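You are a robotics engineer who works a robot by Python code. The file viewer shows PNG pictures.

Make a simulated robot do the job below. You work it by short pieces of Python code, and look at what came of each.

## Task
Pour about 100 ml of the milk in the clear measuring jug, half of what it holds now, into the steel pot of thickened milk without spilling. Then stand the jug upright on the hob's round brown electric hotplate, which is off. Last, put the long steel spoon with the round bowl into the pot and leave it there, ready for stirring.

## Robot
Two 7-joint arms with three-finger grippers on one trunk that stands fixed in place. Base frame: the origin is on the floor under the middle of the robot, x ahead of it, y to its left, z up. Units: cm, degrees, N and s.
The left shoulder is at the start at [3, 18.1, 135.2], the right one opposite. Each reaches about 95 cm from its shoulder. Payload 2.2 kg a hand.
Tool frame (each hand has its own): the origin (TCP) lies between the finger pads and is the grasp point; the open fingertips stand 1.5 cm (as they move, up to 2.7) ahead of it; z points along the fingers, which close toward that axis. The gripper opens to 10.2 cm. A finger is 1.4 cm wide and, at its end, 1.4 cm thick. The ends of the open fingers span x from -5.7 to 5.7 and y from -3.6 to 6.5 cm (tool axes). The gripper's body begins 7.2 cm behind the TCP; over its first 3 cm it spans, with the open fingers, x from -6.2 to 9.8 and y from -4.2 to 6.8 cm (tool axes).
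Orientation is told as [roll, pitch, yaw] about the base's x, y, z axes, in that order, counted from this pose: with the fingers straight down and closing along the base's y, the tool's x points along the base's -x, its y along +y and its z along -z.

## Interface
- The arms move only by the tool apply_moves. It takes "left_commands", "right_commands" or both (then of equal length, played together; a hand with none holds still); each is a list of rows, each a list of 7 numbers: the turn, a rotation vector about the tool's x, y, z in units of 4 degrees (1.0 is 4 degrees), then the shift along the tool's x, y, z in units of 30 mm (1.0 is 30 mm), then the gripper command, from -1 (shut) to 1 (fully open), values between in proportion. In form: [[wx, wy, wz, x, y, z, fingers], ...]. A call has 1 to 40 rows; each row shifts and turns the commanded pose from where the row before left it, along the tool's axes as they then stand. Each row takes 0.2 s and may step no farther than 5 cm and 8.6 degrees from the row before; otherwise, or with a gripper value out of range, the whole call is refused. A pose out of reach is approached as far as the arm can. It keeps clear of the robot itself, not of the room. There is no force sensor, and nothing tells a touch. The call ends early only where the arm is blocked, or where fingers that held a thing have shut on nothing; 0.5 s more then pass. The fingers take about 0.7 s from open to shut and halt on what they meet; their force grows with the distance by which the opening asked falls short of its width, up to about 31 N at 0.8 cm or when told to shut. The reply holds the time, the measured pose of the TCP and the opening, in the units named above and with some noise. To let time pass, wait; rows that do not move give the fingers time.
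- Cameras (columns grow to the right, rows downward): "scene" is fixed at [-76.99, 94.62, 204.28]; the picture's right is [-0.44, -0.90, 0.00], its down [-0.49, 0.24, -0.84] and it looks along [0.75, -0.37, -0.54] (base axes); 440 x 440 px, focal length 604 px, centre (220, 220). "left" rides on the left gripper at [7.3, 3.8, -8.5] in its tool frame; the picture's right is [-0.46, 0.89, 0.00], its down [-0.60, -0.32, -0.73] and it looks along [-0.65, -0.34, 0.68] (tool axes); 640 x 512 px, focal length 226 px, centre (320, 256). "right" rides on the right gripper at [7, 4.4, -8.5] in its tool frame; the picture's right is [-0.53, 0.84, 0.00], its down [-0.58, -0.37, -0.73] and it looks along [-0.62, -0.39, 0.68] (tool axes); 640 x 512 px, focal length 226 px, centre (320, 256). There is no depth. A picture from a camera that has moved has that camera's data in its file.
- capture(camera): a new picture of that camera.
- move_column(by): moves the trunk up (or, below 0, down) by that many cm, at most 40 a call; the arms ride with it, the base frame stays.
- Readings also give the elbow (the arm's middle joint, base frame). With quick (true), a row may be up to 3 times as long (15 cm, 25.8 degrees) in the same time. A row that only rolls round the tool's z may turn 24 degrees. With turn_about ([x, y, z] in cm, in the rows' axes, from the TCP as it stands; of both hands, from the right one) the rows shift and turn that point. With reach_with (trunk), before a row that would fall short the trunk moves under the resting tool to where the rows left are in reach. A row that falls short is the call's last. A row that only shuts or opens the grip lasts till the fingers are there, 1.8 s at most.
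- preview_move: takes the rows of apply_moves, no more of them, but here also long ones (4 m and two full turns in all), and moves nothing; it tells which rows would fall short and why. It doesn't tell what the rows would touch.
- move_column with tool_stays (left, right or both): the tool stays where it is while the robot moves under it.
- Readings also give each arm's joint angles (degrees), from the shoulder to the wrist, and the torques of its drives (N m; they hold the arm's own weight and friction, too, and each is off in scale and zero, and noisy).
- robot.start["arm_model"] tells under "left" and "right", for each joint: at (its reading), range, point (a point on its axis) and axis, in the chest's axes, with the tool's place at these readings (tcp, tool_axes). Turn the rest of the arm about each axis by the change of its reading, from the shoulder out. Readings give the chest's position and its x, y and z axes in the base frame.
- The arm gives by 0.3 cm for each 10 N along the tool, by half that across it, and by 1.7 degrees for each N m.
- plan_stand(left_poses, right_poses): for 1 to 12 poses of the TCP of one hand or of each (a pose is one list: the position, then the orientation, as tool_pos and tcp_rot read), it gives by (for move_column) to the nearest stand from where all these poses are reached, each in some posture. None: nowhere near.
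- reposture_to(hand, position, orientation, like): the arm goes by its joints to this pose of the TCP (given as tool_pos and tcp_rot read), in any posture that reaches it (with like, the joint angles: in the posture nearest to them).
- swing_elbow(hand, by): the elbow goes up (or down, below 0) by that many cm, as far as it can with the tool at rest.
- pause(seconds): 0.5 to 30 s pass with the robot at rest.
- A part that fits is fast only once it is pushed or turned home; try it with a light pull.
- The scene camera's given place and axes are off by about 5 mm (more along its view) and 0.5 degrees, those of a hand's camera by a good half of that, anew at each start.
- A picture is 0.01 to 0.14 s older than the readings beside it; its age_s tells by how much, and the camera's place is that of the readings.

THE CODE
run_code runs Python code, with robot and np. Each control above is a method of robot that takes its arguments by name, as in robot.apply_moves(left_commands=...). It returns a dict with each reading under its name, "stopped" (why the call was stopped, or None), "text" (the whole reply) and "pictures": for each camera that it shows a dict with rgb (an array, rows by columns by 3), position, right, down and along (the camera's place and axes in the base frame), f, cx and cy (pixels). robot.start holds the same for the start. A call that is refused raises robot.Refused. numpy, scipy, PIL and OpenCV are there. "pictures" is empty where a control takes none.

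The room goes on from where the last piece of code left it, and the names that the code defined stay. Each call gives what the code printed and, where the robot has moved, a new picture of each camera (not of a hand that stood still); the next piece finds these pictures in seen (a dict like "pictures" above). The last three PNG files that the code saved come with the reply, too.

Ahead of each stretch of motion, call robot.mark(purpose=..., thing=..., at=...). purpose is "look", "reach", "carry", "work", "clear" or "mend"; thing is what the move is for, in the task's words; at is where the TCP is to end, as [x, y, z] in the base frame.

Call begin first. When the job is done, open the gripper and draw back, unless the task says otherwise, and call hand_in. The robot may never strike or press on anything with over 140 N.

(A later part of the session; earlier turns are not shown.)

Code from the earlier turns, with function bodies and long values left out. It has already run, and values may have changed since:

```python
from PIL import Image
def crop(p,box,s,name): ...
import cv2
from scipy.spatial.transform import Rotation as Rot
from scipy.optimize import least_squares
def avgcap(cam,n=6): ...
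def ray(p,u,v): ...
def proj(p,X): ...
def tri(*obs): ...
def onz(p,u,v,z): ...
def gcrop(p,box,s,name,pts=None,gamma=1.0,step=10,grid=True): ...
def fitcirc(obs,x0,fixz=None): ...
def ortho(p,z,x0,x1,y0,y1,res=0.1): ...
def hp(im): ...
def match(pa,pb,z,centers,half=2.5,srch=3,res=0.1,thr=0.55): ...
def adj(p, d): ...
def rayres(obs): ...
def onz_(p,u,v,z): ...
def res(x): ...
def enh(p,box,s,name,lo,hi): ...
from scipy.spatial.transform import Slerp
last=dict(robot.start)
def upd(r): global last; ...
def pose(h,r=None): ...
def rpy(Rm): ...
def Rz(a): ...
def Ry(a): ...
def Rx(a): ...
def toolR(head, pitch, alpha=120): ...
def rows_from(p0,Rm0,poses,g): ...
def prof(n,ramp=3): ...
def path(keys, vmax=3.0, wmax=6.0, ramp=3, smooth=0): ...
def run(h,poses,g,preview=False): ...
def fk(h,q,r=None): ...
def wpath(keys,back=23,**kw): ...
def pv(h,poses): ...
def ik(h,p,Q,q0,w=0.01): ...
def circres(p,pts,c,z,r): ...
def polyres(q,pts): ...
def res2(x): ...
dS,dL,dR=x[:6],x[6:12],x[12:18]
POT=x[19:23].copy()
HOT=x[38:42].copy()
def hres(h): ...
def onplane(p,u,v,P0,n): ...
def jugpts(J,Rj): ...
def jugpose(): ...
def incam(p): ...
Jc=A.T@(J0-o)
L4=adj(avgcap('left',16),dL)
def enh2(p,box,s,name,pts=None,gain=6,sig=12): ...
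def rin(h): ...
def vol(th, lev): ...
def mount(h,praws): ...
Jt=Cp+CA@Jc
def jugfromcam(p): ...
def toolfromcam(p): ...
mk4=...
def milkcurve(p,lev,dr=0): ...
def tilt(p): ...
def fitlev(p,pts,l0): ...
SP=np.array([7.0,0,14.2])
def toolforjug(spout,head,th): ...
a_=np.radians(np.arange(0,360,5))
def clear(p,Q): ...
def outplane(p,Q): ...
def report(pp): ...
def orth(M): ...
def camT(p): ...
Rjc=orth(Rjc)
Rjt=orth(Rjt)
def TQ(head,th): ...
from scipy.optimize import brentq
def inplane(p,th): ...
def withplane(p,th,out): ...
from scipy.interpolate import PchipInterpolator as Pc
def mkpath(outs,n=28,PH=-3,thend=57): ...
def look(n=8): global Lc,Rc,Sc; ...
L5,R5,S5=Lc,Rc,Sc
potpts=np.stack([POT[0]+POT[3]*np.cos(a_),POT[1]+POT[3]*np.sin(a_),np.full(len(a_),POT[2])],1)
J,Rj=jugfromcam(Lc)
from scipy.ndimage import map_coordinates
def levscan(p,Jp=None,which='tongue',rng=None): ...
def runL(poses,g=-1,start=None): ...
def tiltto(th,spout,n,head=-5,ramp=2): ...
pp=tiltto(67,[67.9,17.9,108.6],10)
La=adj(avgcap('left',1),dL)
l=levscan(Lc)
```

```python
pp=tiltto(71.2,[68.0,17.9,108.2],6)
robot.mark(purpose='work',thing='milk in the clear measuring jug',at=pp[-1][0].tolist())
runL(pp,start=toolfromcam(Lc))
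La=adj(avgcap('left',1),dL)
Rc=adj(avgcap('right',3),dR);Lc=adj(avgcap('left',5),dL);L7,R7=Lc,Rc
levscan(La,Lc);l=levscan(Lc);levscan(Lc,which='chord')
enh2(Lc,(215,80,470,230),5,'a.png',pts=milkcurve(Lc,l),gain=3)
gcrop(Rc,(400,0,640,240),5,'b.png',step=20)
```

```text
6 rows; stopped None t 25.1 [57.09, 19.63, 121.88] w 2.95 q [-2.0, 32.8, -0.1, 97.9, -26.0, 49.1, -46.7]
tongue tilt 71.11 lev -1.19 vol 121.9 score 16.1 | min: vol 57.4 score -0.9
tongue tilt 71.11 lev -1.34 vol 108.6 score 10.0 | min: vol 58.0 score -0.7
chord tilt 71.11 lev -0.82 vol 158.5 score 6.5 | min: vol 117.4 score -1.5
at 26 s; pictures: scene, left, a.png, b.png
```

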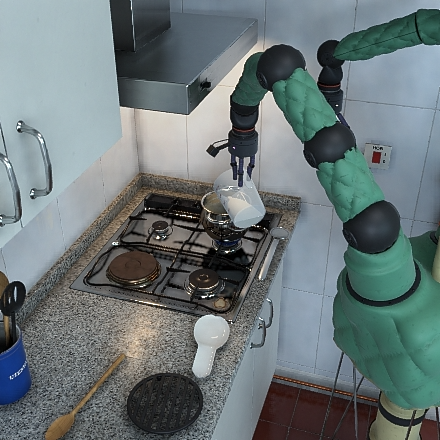

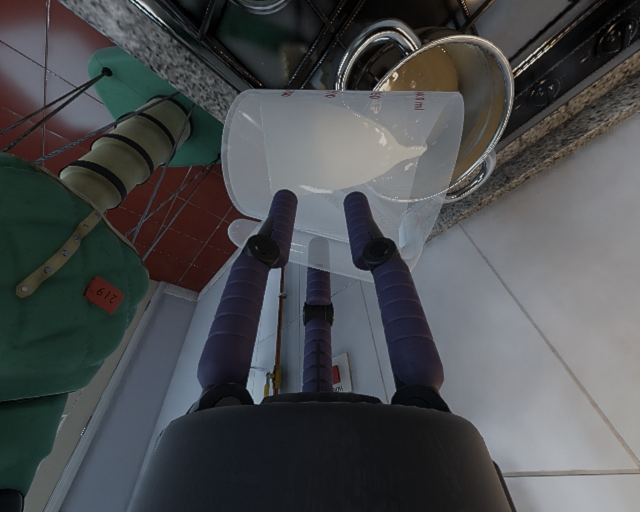

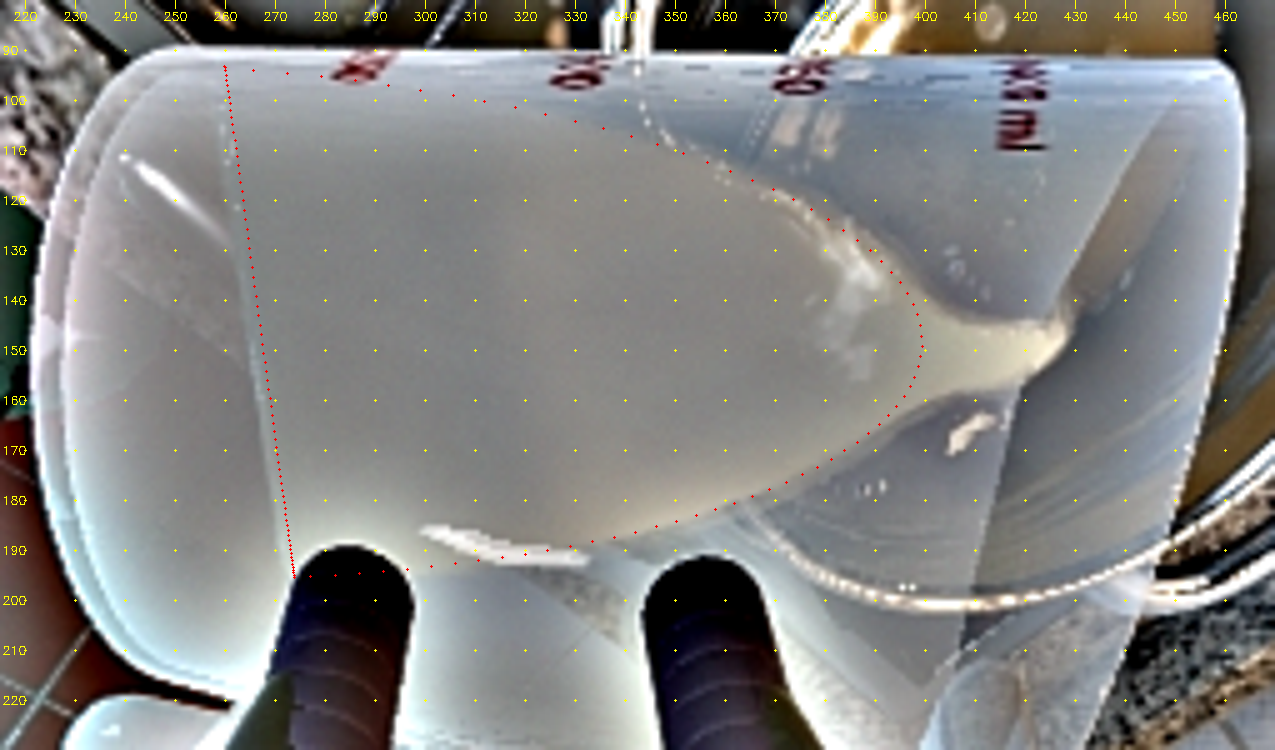

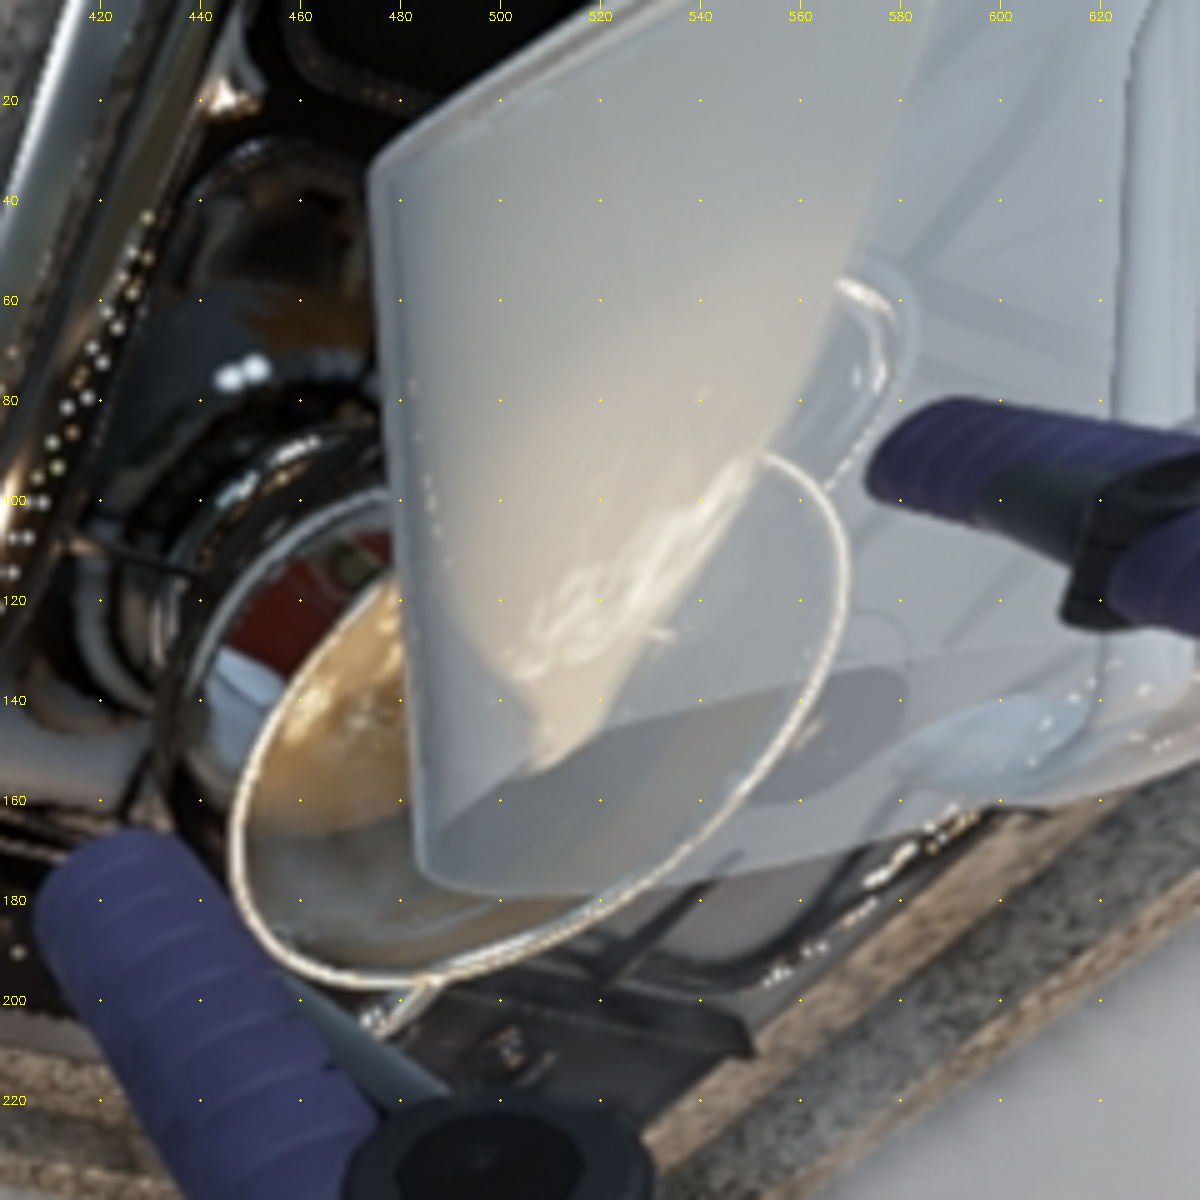

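```python
Lc=adj(avgcap('left',4),dL);L8=Lc
l=levscan(Lc);levscan(Lc,which='chord')
enh2(Lc,(215,80,470,230),5,'a.png',pts=milkcurve(Lc,l),gain=3)
```

```text
tongue tilt 71.10 lev -1.50 vol 95.4 score 18.8 | min: vol 55.6 score -0.9
chord tilt 71.10 lev -1.04 vol 136.1 score 6.9 | min: vol 101.9 score -2.8
at 29 s; pictures: a.png
```

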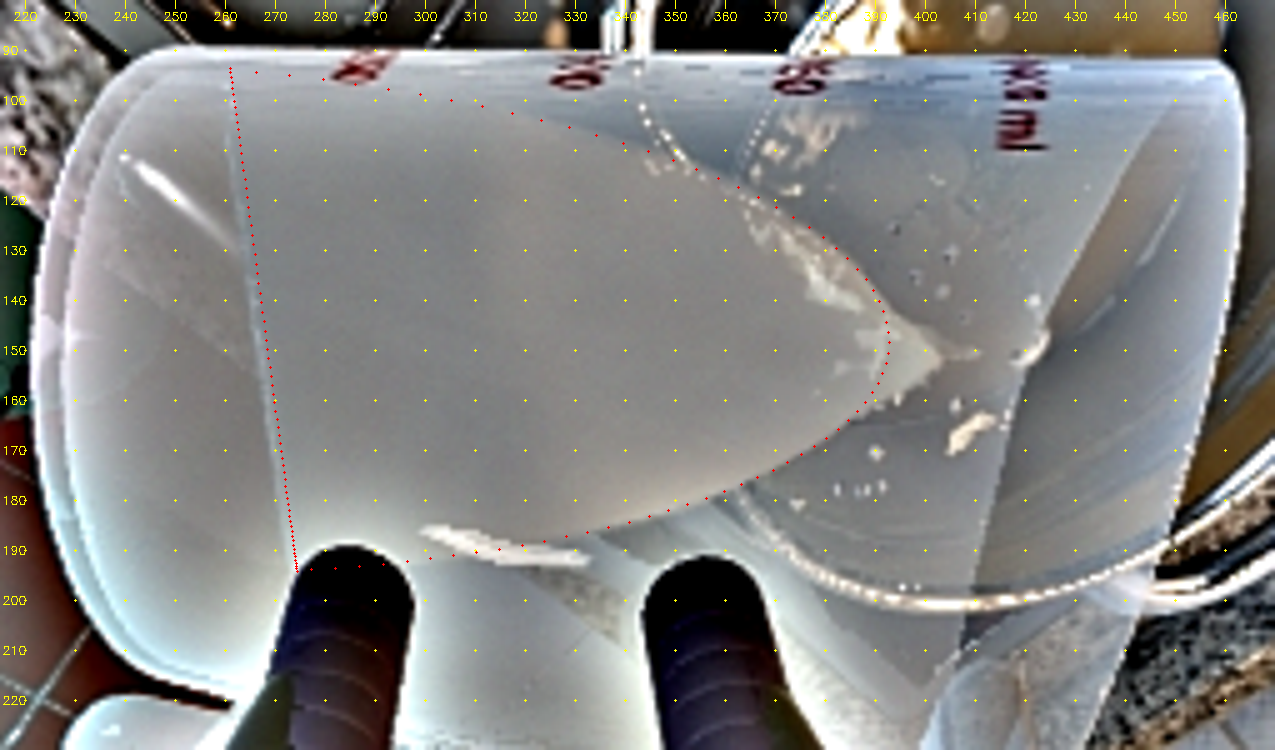

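```python
Lc=adj(avgcap('left',8),dL);L9=Lc;R9=adj(avgcap('right',6),dR)
l=levscan(Lc);levscan(Lc,which='chord')
def edgepts(p,X,sign=0,ch=0,w=3.0,thr=2.0):
    q=proj(p,X);g=p['rgb'][...,ch].astype(float);out=[]
    for i in range(1,len(q)-1):
        d=q[i+1]-q[i-1]
        if np.linalg.norm(d)<1e-6: continue
        n=np.array([d[1],-d[0]])/np.linalg.norm(d);tt=d/np.linalg.norm(d);ts=np.arange(-w,w+.01,0.1)
        v=np.mean([map_coordinates(g,((q[i]+k*tt+np.outer(ts,n))[:,::-1]-.5).T,order=3) for k in (-1,0,1)],0);gr=np.gradient(v,0.1);gr=np.abs(gr) if sign==0 else gr*sign
        k=gr.argmax()
        if gr[k]>thr and 0<k<len(ts)-1: out.append(q[i]+ts[k]*n)
    return np.array(out)
def ring(p,z,r,a0,a1,st=6):
    J,Rj=jugfromcam(p);a=np.radians(np.arange(a0,a1,st));return np.stack([r*np.cos(a),r*np.sin(a),np.full(len(a),z)],1)@Rj.T+J
def tong(p,l,a0,a1,Jp=None):
    J,Rj=jugfromcam(Jp or p);n=Rj[2];a=np.radians(np.arange(a0,a1,3.));cr=n[0]*np.cos(a)+n[1]*np.sin(a);h=(l-4.77*cr)/(n[2]+0.064*cr);return np.stack([rin(h)*np.cos(a),rin(h)*np.sin(a),h],1)@Rj.T+J
E={}
E['base']=edgepts(L5,ring(L5,-0.1,5.0,85,230));E['rimn']=edgepts(L5,ring(L5,14.25,5.9,88,125,4));
E['rimn']=np.vstack([E['rimn'],edgepts(L9,ring(L9,14.25,5.9,95,165,5))])
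E['rimf']=np.vstack([edgepts(L5,ring(L5,14.25,5.8,22,65,5),w=2),edgepts(L9,ring(L9,14.25,5.8,-70,-20,5),w=2)])
E['t5']=np.vstack([edgepts(L5,tong(L5,0.87,-62,18))]);E['t9']=np.vstack([edgepts(L9,tong(L9,l,-48,-12)),edgepts(L9,tong(L9,l,15,55),thr=1)])
E['r5']=edgepts(R5,tong(R5,0.87,-60,75,L5),w=5,thr=1);E['r9']=edgepts(R9,tong(R9,l,-55,65,L9),w=5,thr=1)
def showpts(p,box,s,name,qs):
    im=Image.fromarray(p['rgb']).crop(box); im=np.array(im.resize((im.width*s,im.height*s),Image.BICUBIC))
    for q in np.vstack(qs): cv2.circle(im,(int((q[0]-box[0])*s),int((q[1]-box[1])*s)),2,(255,0,0),-1)
    return im
Image.fromarray(np.vstack([showpts(L5,(215,80,470,230),4,'',[E['base'],E['rimn'],E['rimf'],E['t5']]),showpts(L9,(215,80,470,230),4,'',[E['t9']])])).save('a.png')
Image.fromarray(np.hstack([showpts(R5,(440,0,610,200),4,'',[E['r5']]),showpts(R9,(440,0,610,200),4,'',[E['r9']])])).save('b.png')
```

```text
tongue tilt 71.10 lev -1.58 vol 89.2 score 16.1 | min: vol 69.3 score -1.0
chord tilt 71.10 lev -1.08 vol 132.2 score 5.3 | min: vol 88.4 score -1.0
at 34 s; pictures: a.png, b.png
```

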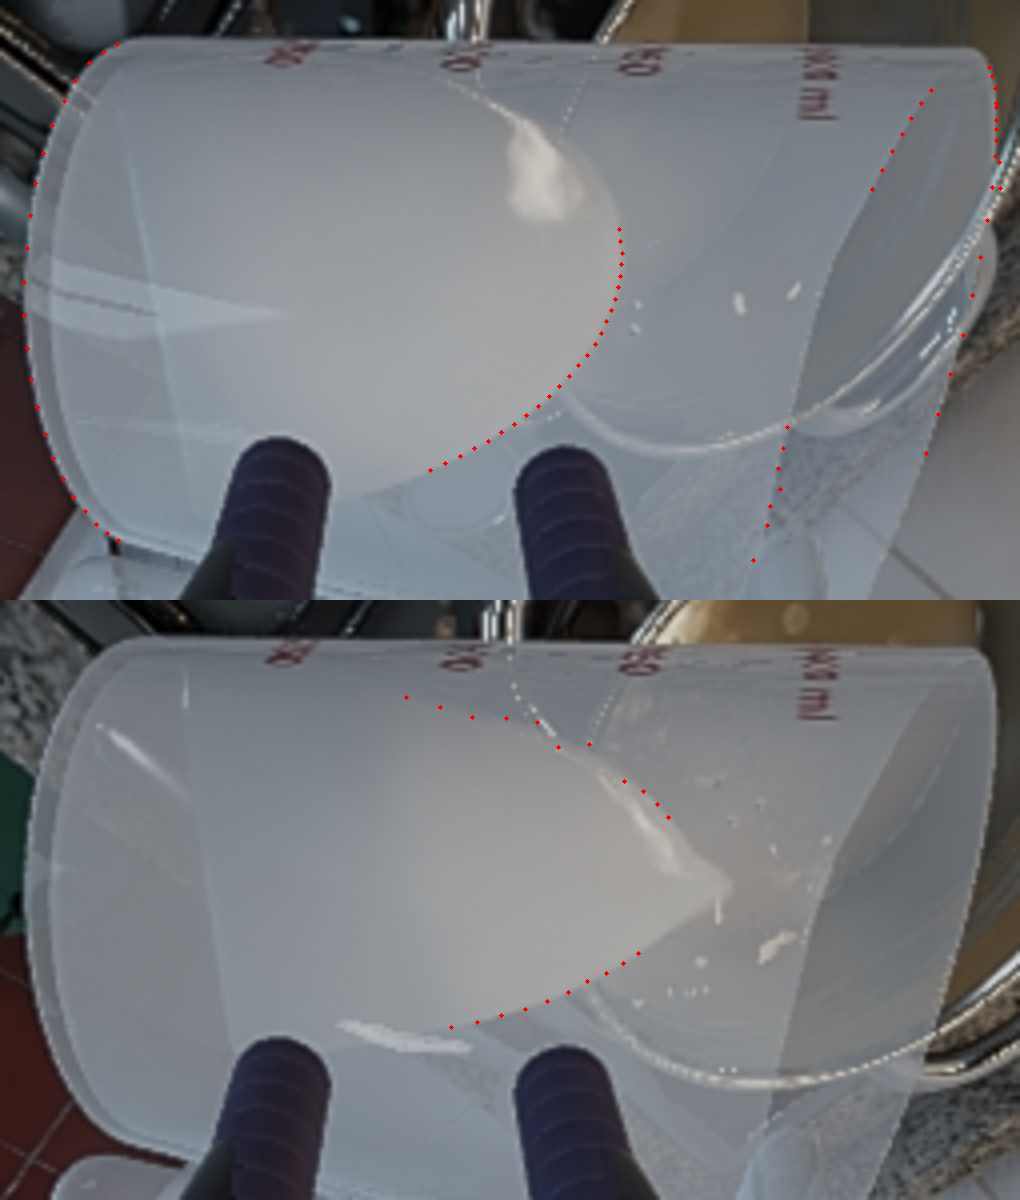

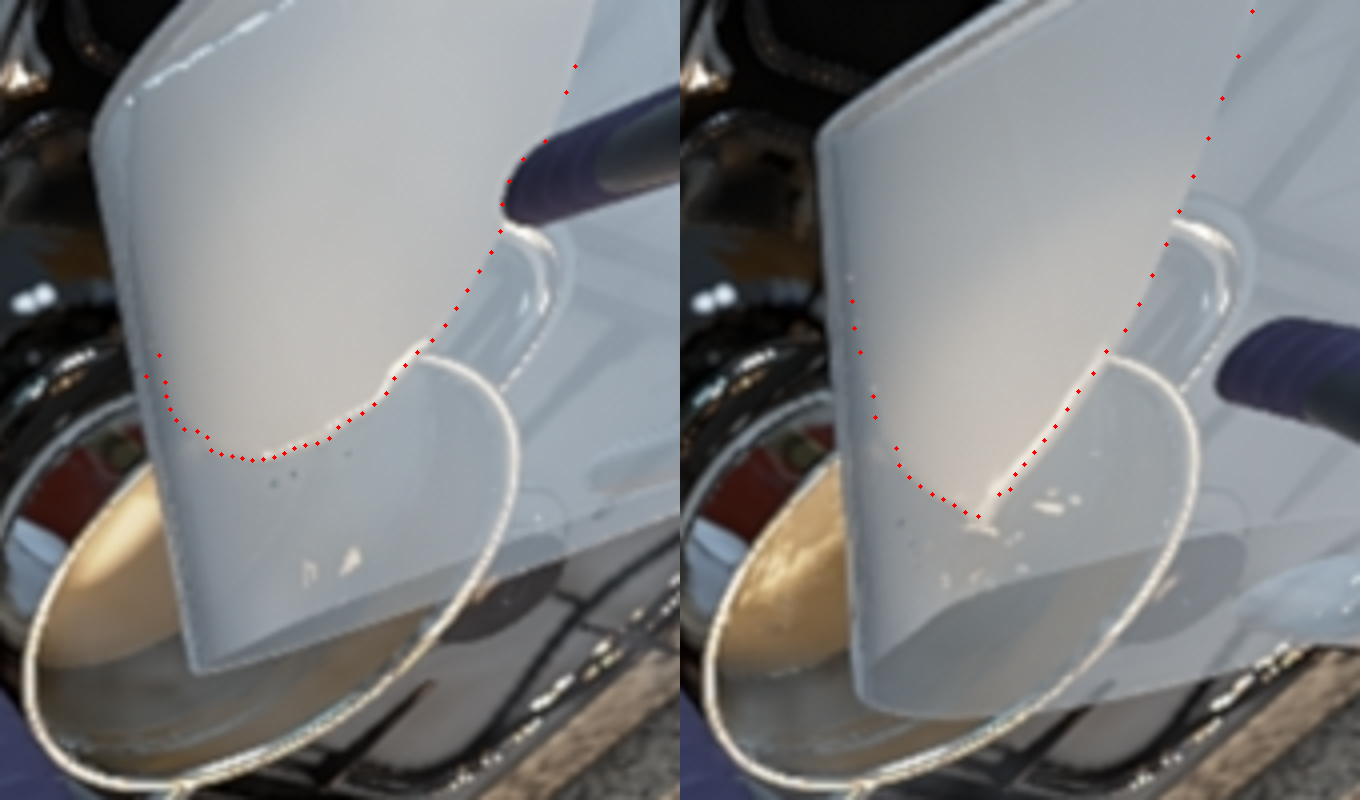

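```python
def chordx(p,v,u0,u1):
    g=p['rgb'][v-2:v+3,u0:u1].astype(float).mean(0);return g
for p_,u0 in [(L5,244),(L9,259)]:
    print(chordx(p_,135,u0,u0+14).T.round(1))
mb=edgepts(L4,ring(L4,0.25,4.8,110,215),w=2.0,thr=1);print(len(mb))
r5=E['r5'][(E['r5'][:,1]>62)&(E['r5'][:,0]>490)];r9=E['r9'][(E['r9'][:,1]<112)&(E['r9'][:,0]>487)]
def model(x,p):
    o,A=camT(p);Rj=A@Rjc@Rot.from_rotvec(np.radians([x[3],x[4],0])).as_matrix();return o+A@Jc+A@Rjc@x[:3],Rj
def fres(x,verbose=False):
    rb,rt,H,r0,k,hf,l4,l5,l9=x[5:14];r=list(x[:3]/0.15)+list(x[3:5]/0.6)+list(x[14:20]/[.2,.2,.2,.15,.15,.15])+[((rt-rb)/H-k)/0.003]
    a=np.radians(np.arange(-180,181,3))
    def rg(p,z,rr):
        J,Rj=model(x,p);return proj(p,np.stack([rr*np.cos(a),rr*np.sin(a),np.full(len(a),z)],1)@Rj.T+J)
    def mc(p,l,pj):
        J,Rj=model(x,pj);n=Rj[2];aa=a if pj is L4 else a[abs(a)<1.5];cr=n[0]*np.cos(aa)+n[1]*np.sin(aa);h=(l-r0*cr)/(n[2]+k*cr);rr=r0+k*h
        return proj(p,np.stack([rr*np.cos(aa),rr*np.sin(aa),h],1)@Rj.T+J)
    parts=[polyres(rg(L5,0,rb),E['base']),polyres(rg(L5,H,rt),E['rimn']),polyres(rg(L5,H,rt-0.15),E['rimf']),polyres(rg(L4,hf,r0+k*hf),mb),polyres(mc(L4,l4,L4),mk4),polyres(mc(L5,l5,L5),E['t5']),polyres(mc(L9,l9,L9),E['t9']),polyres(mc(adj(R5,x[14:20]),l5,L5),r5)/1.5,polyres(mc(adj(R9,x[14:20]),l9,L9),r9)/1.5]
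    if verbose: print([np.sqrt((q**2).mean()).round(2) for q in parts])
    return np.r_[r,np.concatenate(parts)/0.4]
sf=least_squares(fres,np.r_[np.zeros(5),5,5.9,14.3,4.77,0.064,0.3,2.9,0.87,-1.58,np.zeros(6)],loss='soft_l1');xf=sf.x;fres(xf,True);print(xf.round(3).tolist())
def vol2(th,lev,r0,k,hf):
    h=np.arange(hf+0.01,14.3,0.02);s_,c_=np.sin(np.radians(th)),np.cos(np.radians(th));r=r0+k*h;d=np.clip((h*c_-lev)/max(s_,1e-6)/r,-1,1)
    return (r*r*(np.arccos(d)-d*np.sqrt(1-d*d))).sum()*0.02
for p_,l_ in zip([L4,L5,L9],xf[11:14]):
    J,Rj=model(xf,p_);th=np.degrees(np.arccos(Rj[2,2]));print(th,vol2(th,l_,*xf[8:11]))
    if th>10:
        n=Rj[2];y=np.linspace(-2.5,3.3,40);q=proj(p_,np.stack([(l_-n[1]*y-n[2]*xf[10])/n[0],y,np.full(40,xf[10])],1)@Rj.T+J);print(' chord u at v=135.5',np.interp(135.5,q[::-1,1],q[::-1,0]))
```

```text
[[126.  126.8 126.8 126.  126.  131.  135.8 131.6 131.6 132.2 133.  133.4 133.6 133.8]
 [132.4 133.  133.2 133.2 134.8 142.  147.6 142.6 141.6 141.4 141.4 141.4 141.8 142.2]
 [140.  140.4 140.6 141.  143.  151.6 158.  152.4 151.  150.2 149.8 150.  149.8 150.2]]
[[123.6 123.6 124.  124.2 124.6 126.6 126.8 126.4 126.4 126.4 126.6 126.6 127.2 127.2]
 [128.4 128.4 128.6 129.4 130.2 133.6 134.8 134.6 133.8 134.  134.  134.2 134.4 134.2]
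 [133.6 134.  134.2 135.4 136.4 140.2 142.  142.2 141.6 141.6 141.8 141.6 142.2 142. ]]
15
[np.float64(0.17), np.float64(0.54), np.float64(0.64), np.float64(0.29), np.float64(0.34), np.float64(0.3), np.float64(1.14), np.float64(0.57), np.float64(0.7)]
[0.588, -0.387, -0.502, -0.257, 0.159, 5.18, 6.141, 14.897, 4.992, 0.053, 0.328, 3.111, 0.974, -1.597, -0.364, 0.049, 0.091, -0.038, -0.068, -0.049]
0.3719263354477918 225.93042783358936
55.77988728365292 204.48500004560566
 chord u at v=135.5 249.37128421587954
71.25816024756234 102.9107826057087
 chord u at v=135.5 265.3361364649935
at 34 s; pictures: none, as the robot has not moved
```

```python
Qh=TQ(33,0);ph=np.r_[HOT[:2],HOT[2]]-Qh@Jt;print(ph)
pc,Qc=toolfromcam(Lc)
def backpath(outs,n=34):
    pe,Qe=toolforjug([67.8,17.9,109.6],-5,58)
    ss=[0,0.16,0.26,0.37,0.49,0.61,0.74,0.87,1]
    Pp=Pc(ss,np.array([pc,pe,[52.3,22.3,121.3],[51.2,26.5,121.3],[51,32,120.3],[52.5,37.5,118.],[56,42.5,113.5],ph+[-0.8,-0.5,8],ph+[0,0,3]]))
    Th=Pc(ss,[tilt(Lc),58,50.5,42,31,20,8,1,0]);Ou=Pc(ss,[outplane(pc,Qc),outplane(pe,Qe)]+outs+[outplane(ph+[0,0,3],Qh)])
    o=[]
    for s_ in prof(n):
        s_=min(s_,1)
        o.append((Pp(s_),TQ(-5,float(Th(s_)))) if s_<0.16 else withplane(Pp(s_),float(Th(s_)),float(Ou(s_))))
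    return o
bc={}
for outs in [[11,2.5,-5,-6,-4,-1.5],[12,5,-2,-5,-4,-1.5],[12,6,1,-3,-3,-1.5]]:
    pp=backpath(outs);bc[tuple(outs)]=pp
    print(outs,min(clear(*k) for k in pp).round(1),pv('left',pp+[(ph,Qh),(ph-8*Qh[:,2],Qh)])['text'])
report(bc[(12,5,-2,-5,-4,-1.5)])
```

```text
[ 60.47  46.07 100.49]
[11, 2.5, -5, -6, -4, -1.5] 1.8 every row is in reach
[12, 5, -2, -5, -4, -1.5] 1.8 every row is in reach
[12, 6, 1, -3, -3, -1.5] 1.8 every row is in reach
[ 56.93  19.6  121.91] [ 0.  70.5 -5. ] clr 2.3 out 19.4 hood 8.4 rh 23.1 [ -2.  33.   0.  98. -26.  48. -47.]
[ 56.58  19.6  121.59] [ 0.  69.1 -5. ] clr 2.1 out 19.2 hood 9.1 rh 22.9 [ -2.  31.   1. 100. -27.  46. -46.]
[ 56.03  19.62 121.17] [ 0.  66.8 -5. ] clr 1.9 out 18.9 hood 10.2 rh 22.8 [ -1.  29.   2. 103. -29.  41. -44.]
[ 55.41  19.64 120.81] [ 0.  64.1 -5. ] clr 1.8 out 18.6 hood 11.4 rh 22.7 [ -1.  27.   3. 106. -32.  37. -42.]
[ 54.81  19.67 120.59] [ 0.  61.5 -5. ] clr 1.8 out 18.1 hood 12.5 rh 22.8 [ -1.  25.   4. 109. -35.  33. -39.]
[ 54.22  19.72 120.49] [ 0. 59. -5.] clr 2.0 out 17.6 hood 13.6 rh 22.9 [ -0.  23.   5. 112. -39.  29. -35.]
[ 53.64  19.93 120.56] [ 0.  56.5 -5.6] clr 2.2 out 16.8 hood 14.4 rh 23.5 [  0.  21.   6. 114. -42.  25. -33.]
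[ 53.06  20.71 120.91] [ 0.  54.1 -7.5] clr 2.6 out 15.1 hood 14.6 rh 24.8 [  2.  19.   7. 116. -44.  22. -34.]
[ 52.53  21.77 121.24] [ 0.  51.7 -9.1] clr 2.9 out 13.0 hood 14.5 rh 26.5 [  4.  17.   7. 119. -45.  19. -36.]
[ 52.1  22.8 121.3] [ 0.  49.3 -9.7] clr 2.9 out 11.1 hood 14.8 rh 28.0 [  6.  14.   8. 120. -48.  15. -36.]
[ 51.7   23.96 121.3 ] [ 0.  46.9 -9.7] clr 2.9 out 9.0 hood 15.0 rh 29.6 [  8.  12.  10. 121. -52.  11. -34.]
[ 51.37  25.24 121.3 ] [ 0.  44.4 -9.2] clr 3.1 out 6.9 hood 15.2 rh 31.2 [ 10.   8.  15. 120. -57.   8. -30.]
[ 51.19  26.57 121.3 ] [ 0.  41.8 -8.1] clr 3.4 out 4.9 hood 15.4 rh 32.7 [ 13.   2.  25. 116. -63.   6. -26.]
[ 51.11  27.98 121.19] [ 0.  39.  -6.6] clr 3.5 out 2.8 hood 15.9 rh 34.2 [ 15.  -6.  37. 110. -66.   3. -24.]
[ 51.05  29.46 120.92] [ 0.  36.1 -4.6] clr 3.6 out 0.7 hood 16.5 rh 35.6 [ 18. -14.  50. 103. -66.   1. -24.]
[ 51.01  30.98 120.56] [ 0.  33.  -2.1] clr 4.0 out -1.1 hood 17.3 rh 36.8 [ 20. -23.  63.  96. -66.  -1. -24.]
[ 51.02  32.46 120.18] [-0.  30.1  0.8] clr 4.6 out -2.4 hood 18.3 rh 37.8 [ 22. -30.  75.  89. -64.  -3. -25.]
[ 51.26  33.97 119.68] [-0.  27.1  3.7] clr 5.1 out -3.5 hood 19.3 rh 38.6 [ 24. -37.  86.  81. -62.  -4. -27.]
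[ 51.71  35.47 119.06] [ 0.  24.2  6.5] clr 5.9 out -4.4 hood 20.3 rh 39.2 [ 26. -42.  95.  75. -55.  -5. -33.]
[ 52.26  36.91 118.33] [-0.  21.3  9.3] clr 6.9 out -4.9 hood 21.5 rh 39.7 [ 28. -39.  95.  74. -30. -10. -57.]
[ 52.86  38.27 117.51] [ 0.  18.3 12.4] clr 8.1 out -5.0 hood 23.0 rh 39.9 [ 29. -35.  95.  73. -18. -16. -67.]
[ 53.66  39.61 116.47] [-0.  15.1 15.4] clr 9.3 out -4.8 hood 24.6 rh 39.9 [ 30. -31.  95.  71. -13. -22. -71.]
[ 54.59  40.88 115.3 ] [ 0.  11.9 18.1] clr 10.7 out -4.5 hood 26.5 rh 39.8 [ 31. -25.  95.  67. -10. -28. -73.]
[ 55.55  42.02 114.08] [ 0.   9.2 20.4] clr 12.2 out -4.2 hood 28.3 rh 39.7 [ 31. -19.  95.  64.  -8. -33. -74.]
[ 56.49  42.99 112.89] [ 0.   6.9 22.3] clr 13.5 out -3.8 hood 29.9 rh 39.7 [ 32. -14.  95.  59.  -6. -37. -75.]
[ 57.56  43.94 111.67] [ 0.   4.7 24. ] clr 14.9 out -3.3 hood 31.7 rh 39.6 [ 32.  -8.  94.  55.  -5. -41. -75.]
[ 58.61  44.79 110.42] [ 0.   2.7 25.6] clr 16.2 out -2.7 hood 33.4 rh 39.4 [ 32.  -2.  94.  50.  -4. -44. -76.]
[ 59.41  45.39 109.17] [ 0.   1.4 27. ] clr 17.1 out -1.9 hood 35.0 rh 39.3 [ 32.   3.  93.  47.  -3. -46. -76.]
[ 59.81  45.66 107.93] [ 0.   0.8 28.2] clr 17.5 out -1.1 hood 36.4 rh 39.0 [ 32.   7.  92.  44.  -1. -47. -77.]
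[ 60.09  45.84 106.7 ] [ 0.   0.4 29.4] clr 17.9 out -0.0 hood 37.7 rh 38.6 [ 32.  11.  91.  42.  -0. -49. -78.]
[ 60.31  45.97 105.47] [ 0.   0.2 30.7] clr 18.2 out 1.3 hood 39.0 rh 38.2 [ 32.  15.  91.  39.   2. -50. -78.]
[ 60.43  46.05 104.4 ] [ 0.   0.  31.9] clr 18.4 out 2.5 hood 40.1 rh 37.8 [ 32.  18.  90.  38.   3. -51. -79.]
[ 60.46  46.06 103.74] [ 0.   0.  32.7] clr 18.4 out 3.4 hood 40.8 rh 37.5 [ 32.  19.  89.  37.   4. -52. -79.]
[ 60.47  46.07 103.49] [ 0.  0. 33.] clr 18.5 out 3.7 hood 41.0 rh 37.4 [ 32.  20.  89.  36.   5. -52. -80.]
at 37 s; pictures: scene
```

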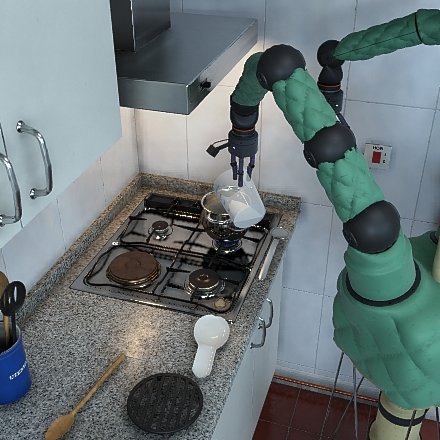

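```python
pp=tiltto(55.7,[67.7,17.9,110],7)
robot.mark(purpose='work',thing='milk in the clear measuring jug',at=pp[-1][0].tolist())
runL(pp,start=toolfromcam(Lc))
look(6);L10,R10=Lc,Rc
l=levscan(Lc);levscan(Lc,which='chord')
enh2(Lc,(215,80,470,230),5,'a.png',pts=milkcurve(Lc,l),gain=3)
gcrop(Rc,(400,0,640,240),5,'b.png',step=20)
```

```text
7 rows; stopped None t 38.9 [53.54, 19.7, 120.15] w 2.95 q [-0.3, 20.4, 7.3, 114.5, -44.5, 24.7, -29.4]
tongue tilt 55.92 lev -0.07 vol 105.1 score 17.2 | min: vol 95.3 score -1.5
chord tilt 55.92 lev 0.17 vol 121.9 score 7.1 | min: vol 215.0 score -0.7
at 41 s; pictures: scene, left, a.png, b.png
```

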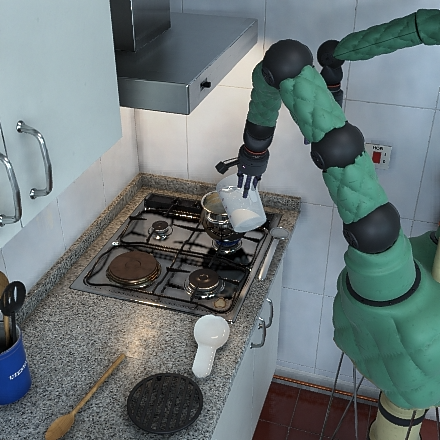

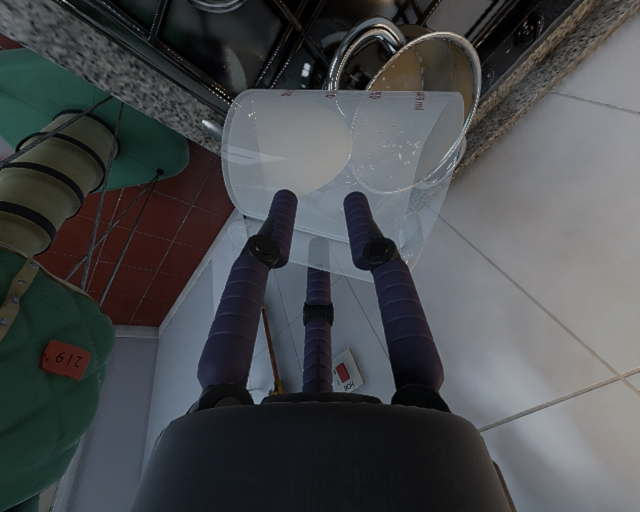

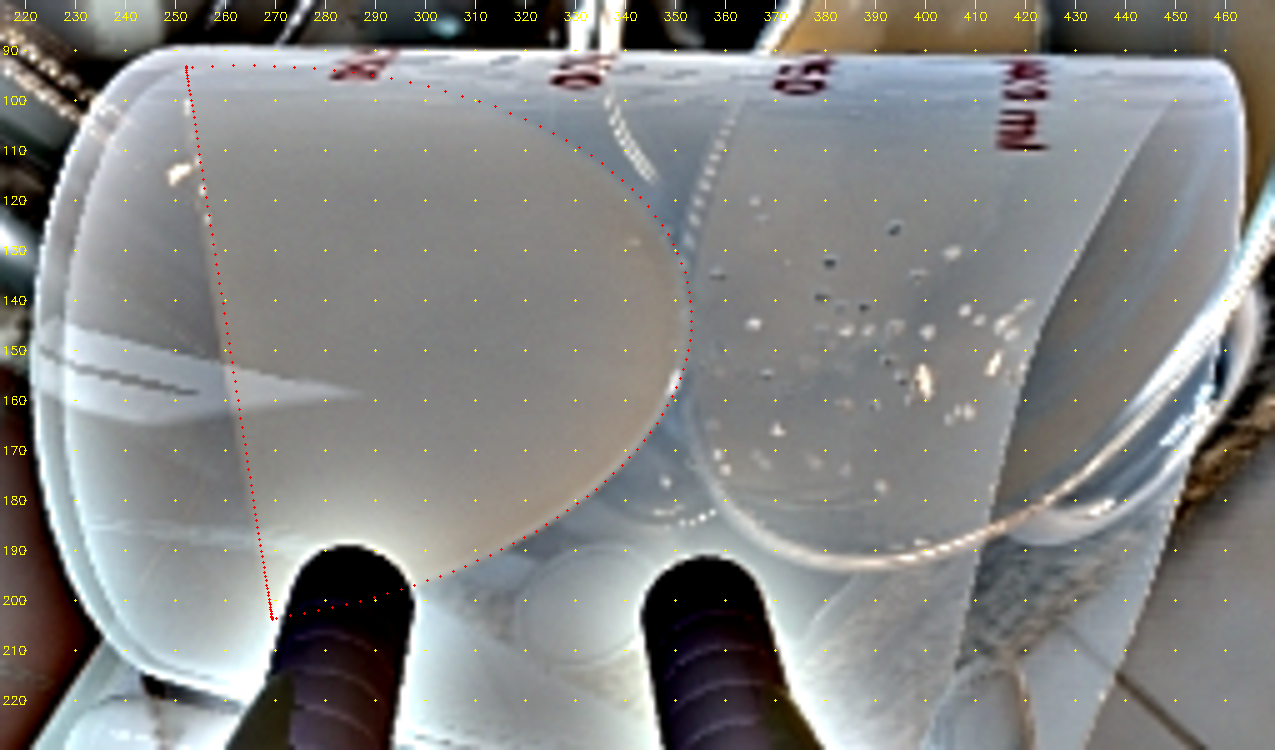

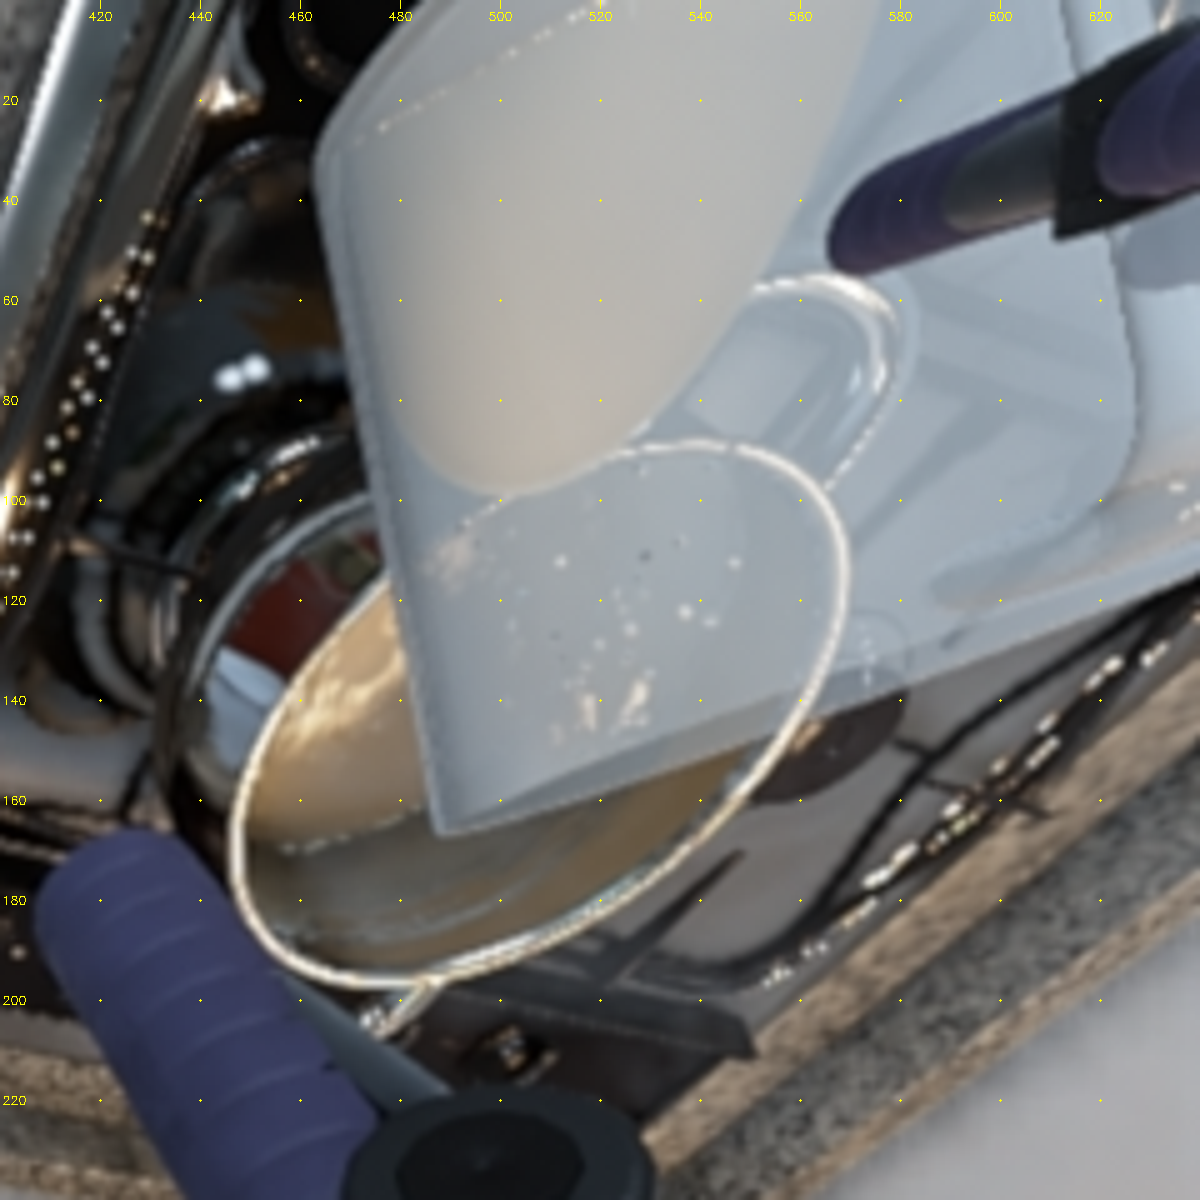

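```python
pp=tiltto(72.6,[68.0,17.9,108.2],13,ramp=4)
print([float(round(clear(*k),1)) for k in pp])
robot.mark(purpose='work',thing='milk in the clear measuring jug',at=pp[-1][0].tolist())
runL(pp,start=toolfromcam(Lc))
Lc=adj(avgcap('left',5),dL)
l=levscan(Lc);levscan(Lc,which='chord')
enh2(Lc,(215,80,470,230),5,'a.png',pts=milkcurve(Lc,l),gain=3)
```

```text
[2.0, 2.0, 2.1, 2.2, 2.3, 2.3, 2.3, 2.4, 2.4, 2.4, 2.4, 2.4, 2.4]
13 rows; stopped None t 43.8 [57.28, 19.61, 122.14] w 2.95 q [-2.4, 33.4, -0.1, 96.2, -25.8, 51.4, -47.0]
tongue tilt 72.35 lev -1.79 vol 82.9 score 18.1 | min: vol 51.7 score -1.2
chord tilt 72.35 lev -1.27 vol 127.8 score 5.8 | min: vol 91.5 score -1.8
at 44 s; pictures: scene, left, a.png
```

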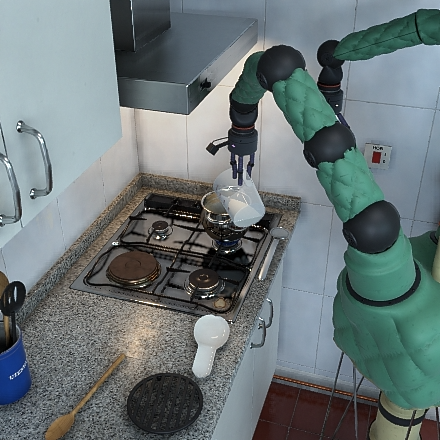

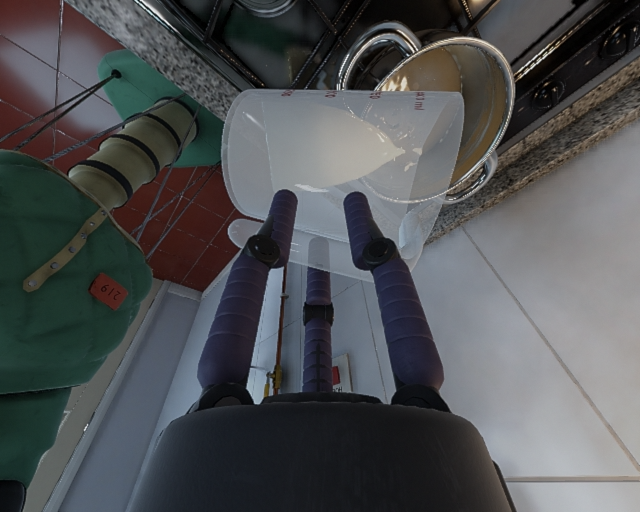

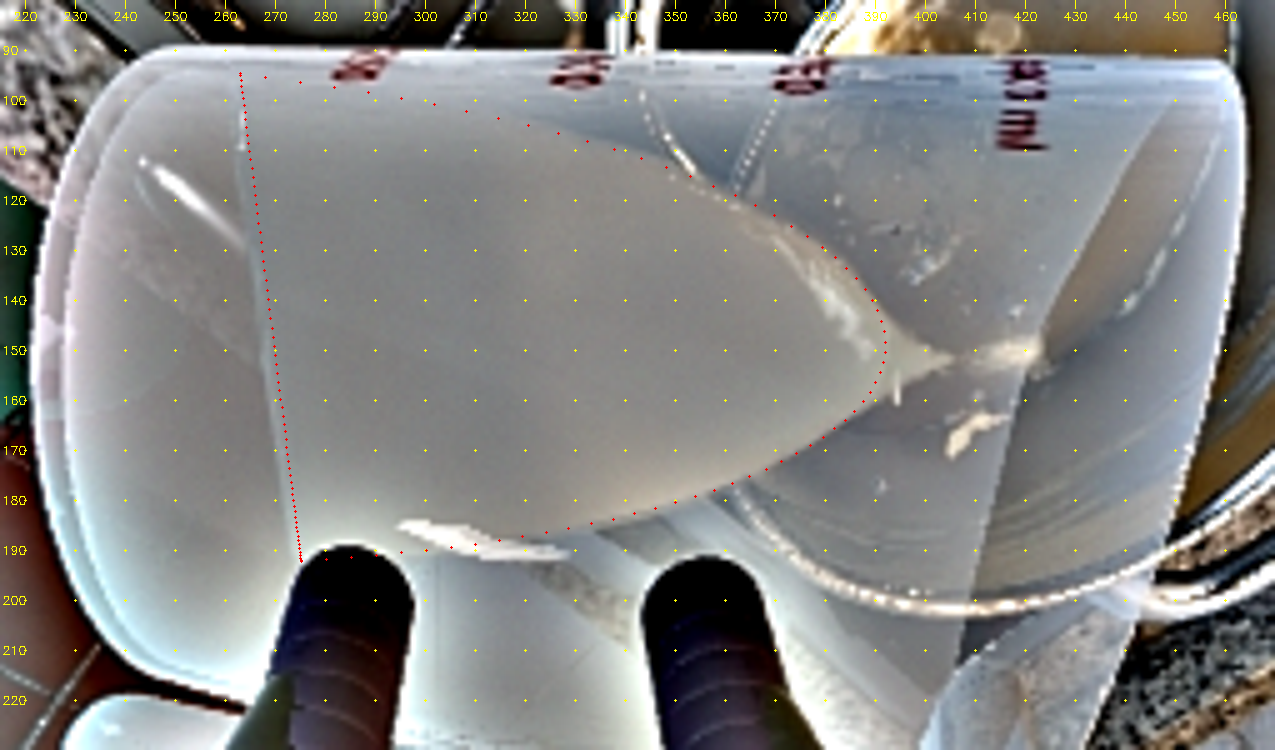

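```python
La=adj(avgcap('left',2),dL);levscan(La,Lc)
pp=tiltto(72.9,[68.0,17.9,108.2],2,ramp=1)
runL(pp,start=toolfromcam(Lc))
Lc=adj(avgcap('left',5),dL)
l=levscan(Lc);levscan(Lc,which='chord')
enh2(Lc,(215,80,470,230),5,'a.png',pts=milkcurve(Lc,l),gain=3)
```

```text
tongue tilt 72.35 lev -1.81 vol 81.4 score 16.8 | min: vol 146.0 score -1.4
2 rows; stopped None t 48.2 [57.54, 19.35, 122.18] w 2.95 q [-2.5, 34.3, -0.3, 95.1, -25.1, 52.7, -47.5]
tongue tilt 73.13 lev -1.95 vol 76.2 score 17.5 | min: vol 51.7 score -1.2
chord tilt 73.13 lev -1.47 vol 116.4 score 6.7 | min: vol 74.7 score -1.4
at 49 s; pictures: scene, a.png
```

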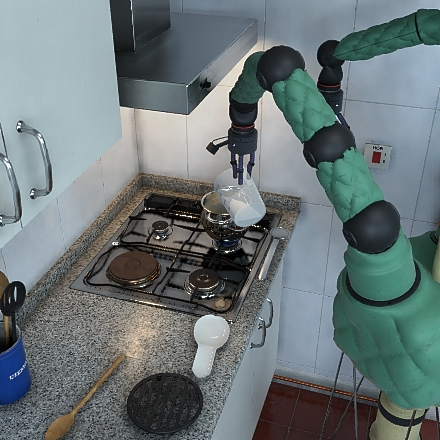

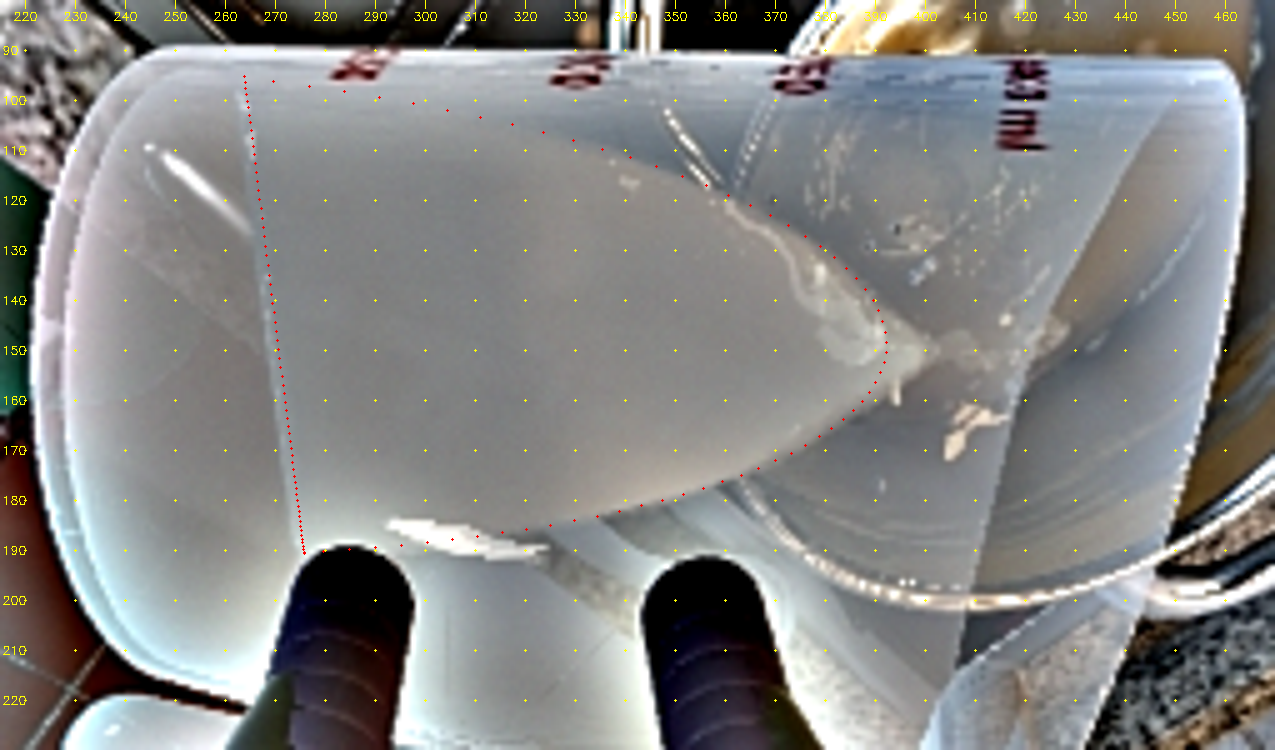

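```python
pp=tiltto(55.7,[67.7,17.9,110],8)
robot.mark(purpose='work',thing='milk in the clear measuring jug',at=pp[-1][0].tolist())
runL(pp,start=toolfromcam(Lc))
look(6);L11,R11=Lc,Rc
l=levscan(Lc);levscan(Lc,which='chord')
enh2(Lc,(215,80,470,230),5,'a.png',pts=milkcurve(Lc,l),gain=3)
gcrop(Rc,(400,0,640,240),5,'b.png',step=20)
```

```text
8 rows; stopped None t 51.0 [53.48, 19.65, 120.18] w 2.95 q [-0.4, 19.8, 8.1, 114.3, -44.9, 24.5, -28.7]
tongue tilt 55.84 lev -0.29 vol 90.2 score 18.0 | min: vol 81.8 score -1.2
chord tilt 55.84 lev -0.06 vol 105.1 score 6.1 | min: vol 125.6 score -0.5
at 53 s; pictures: scene, left, a.png, b.png
```

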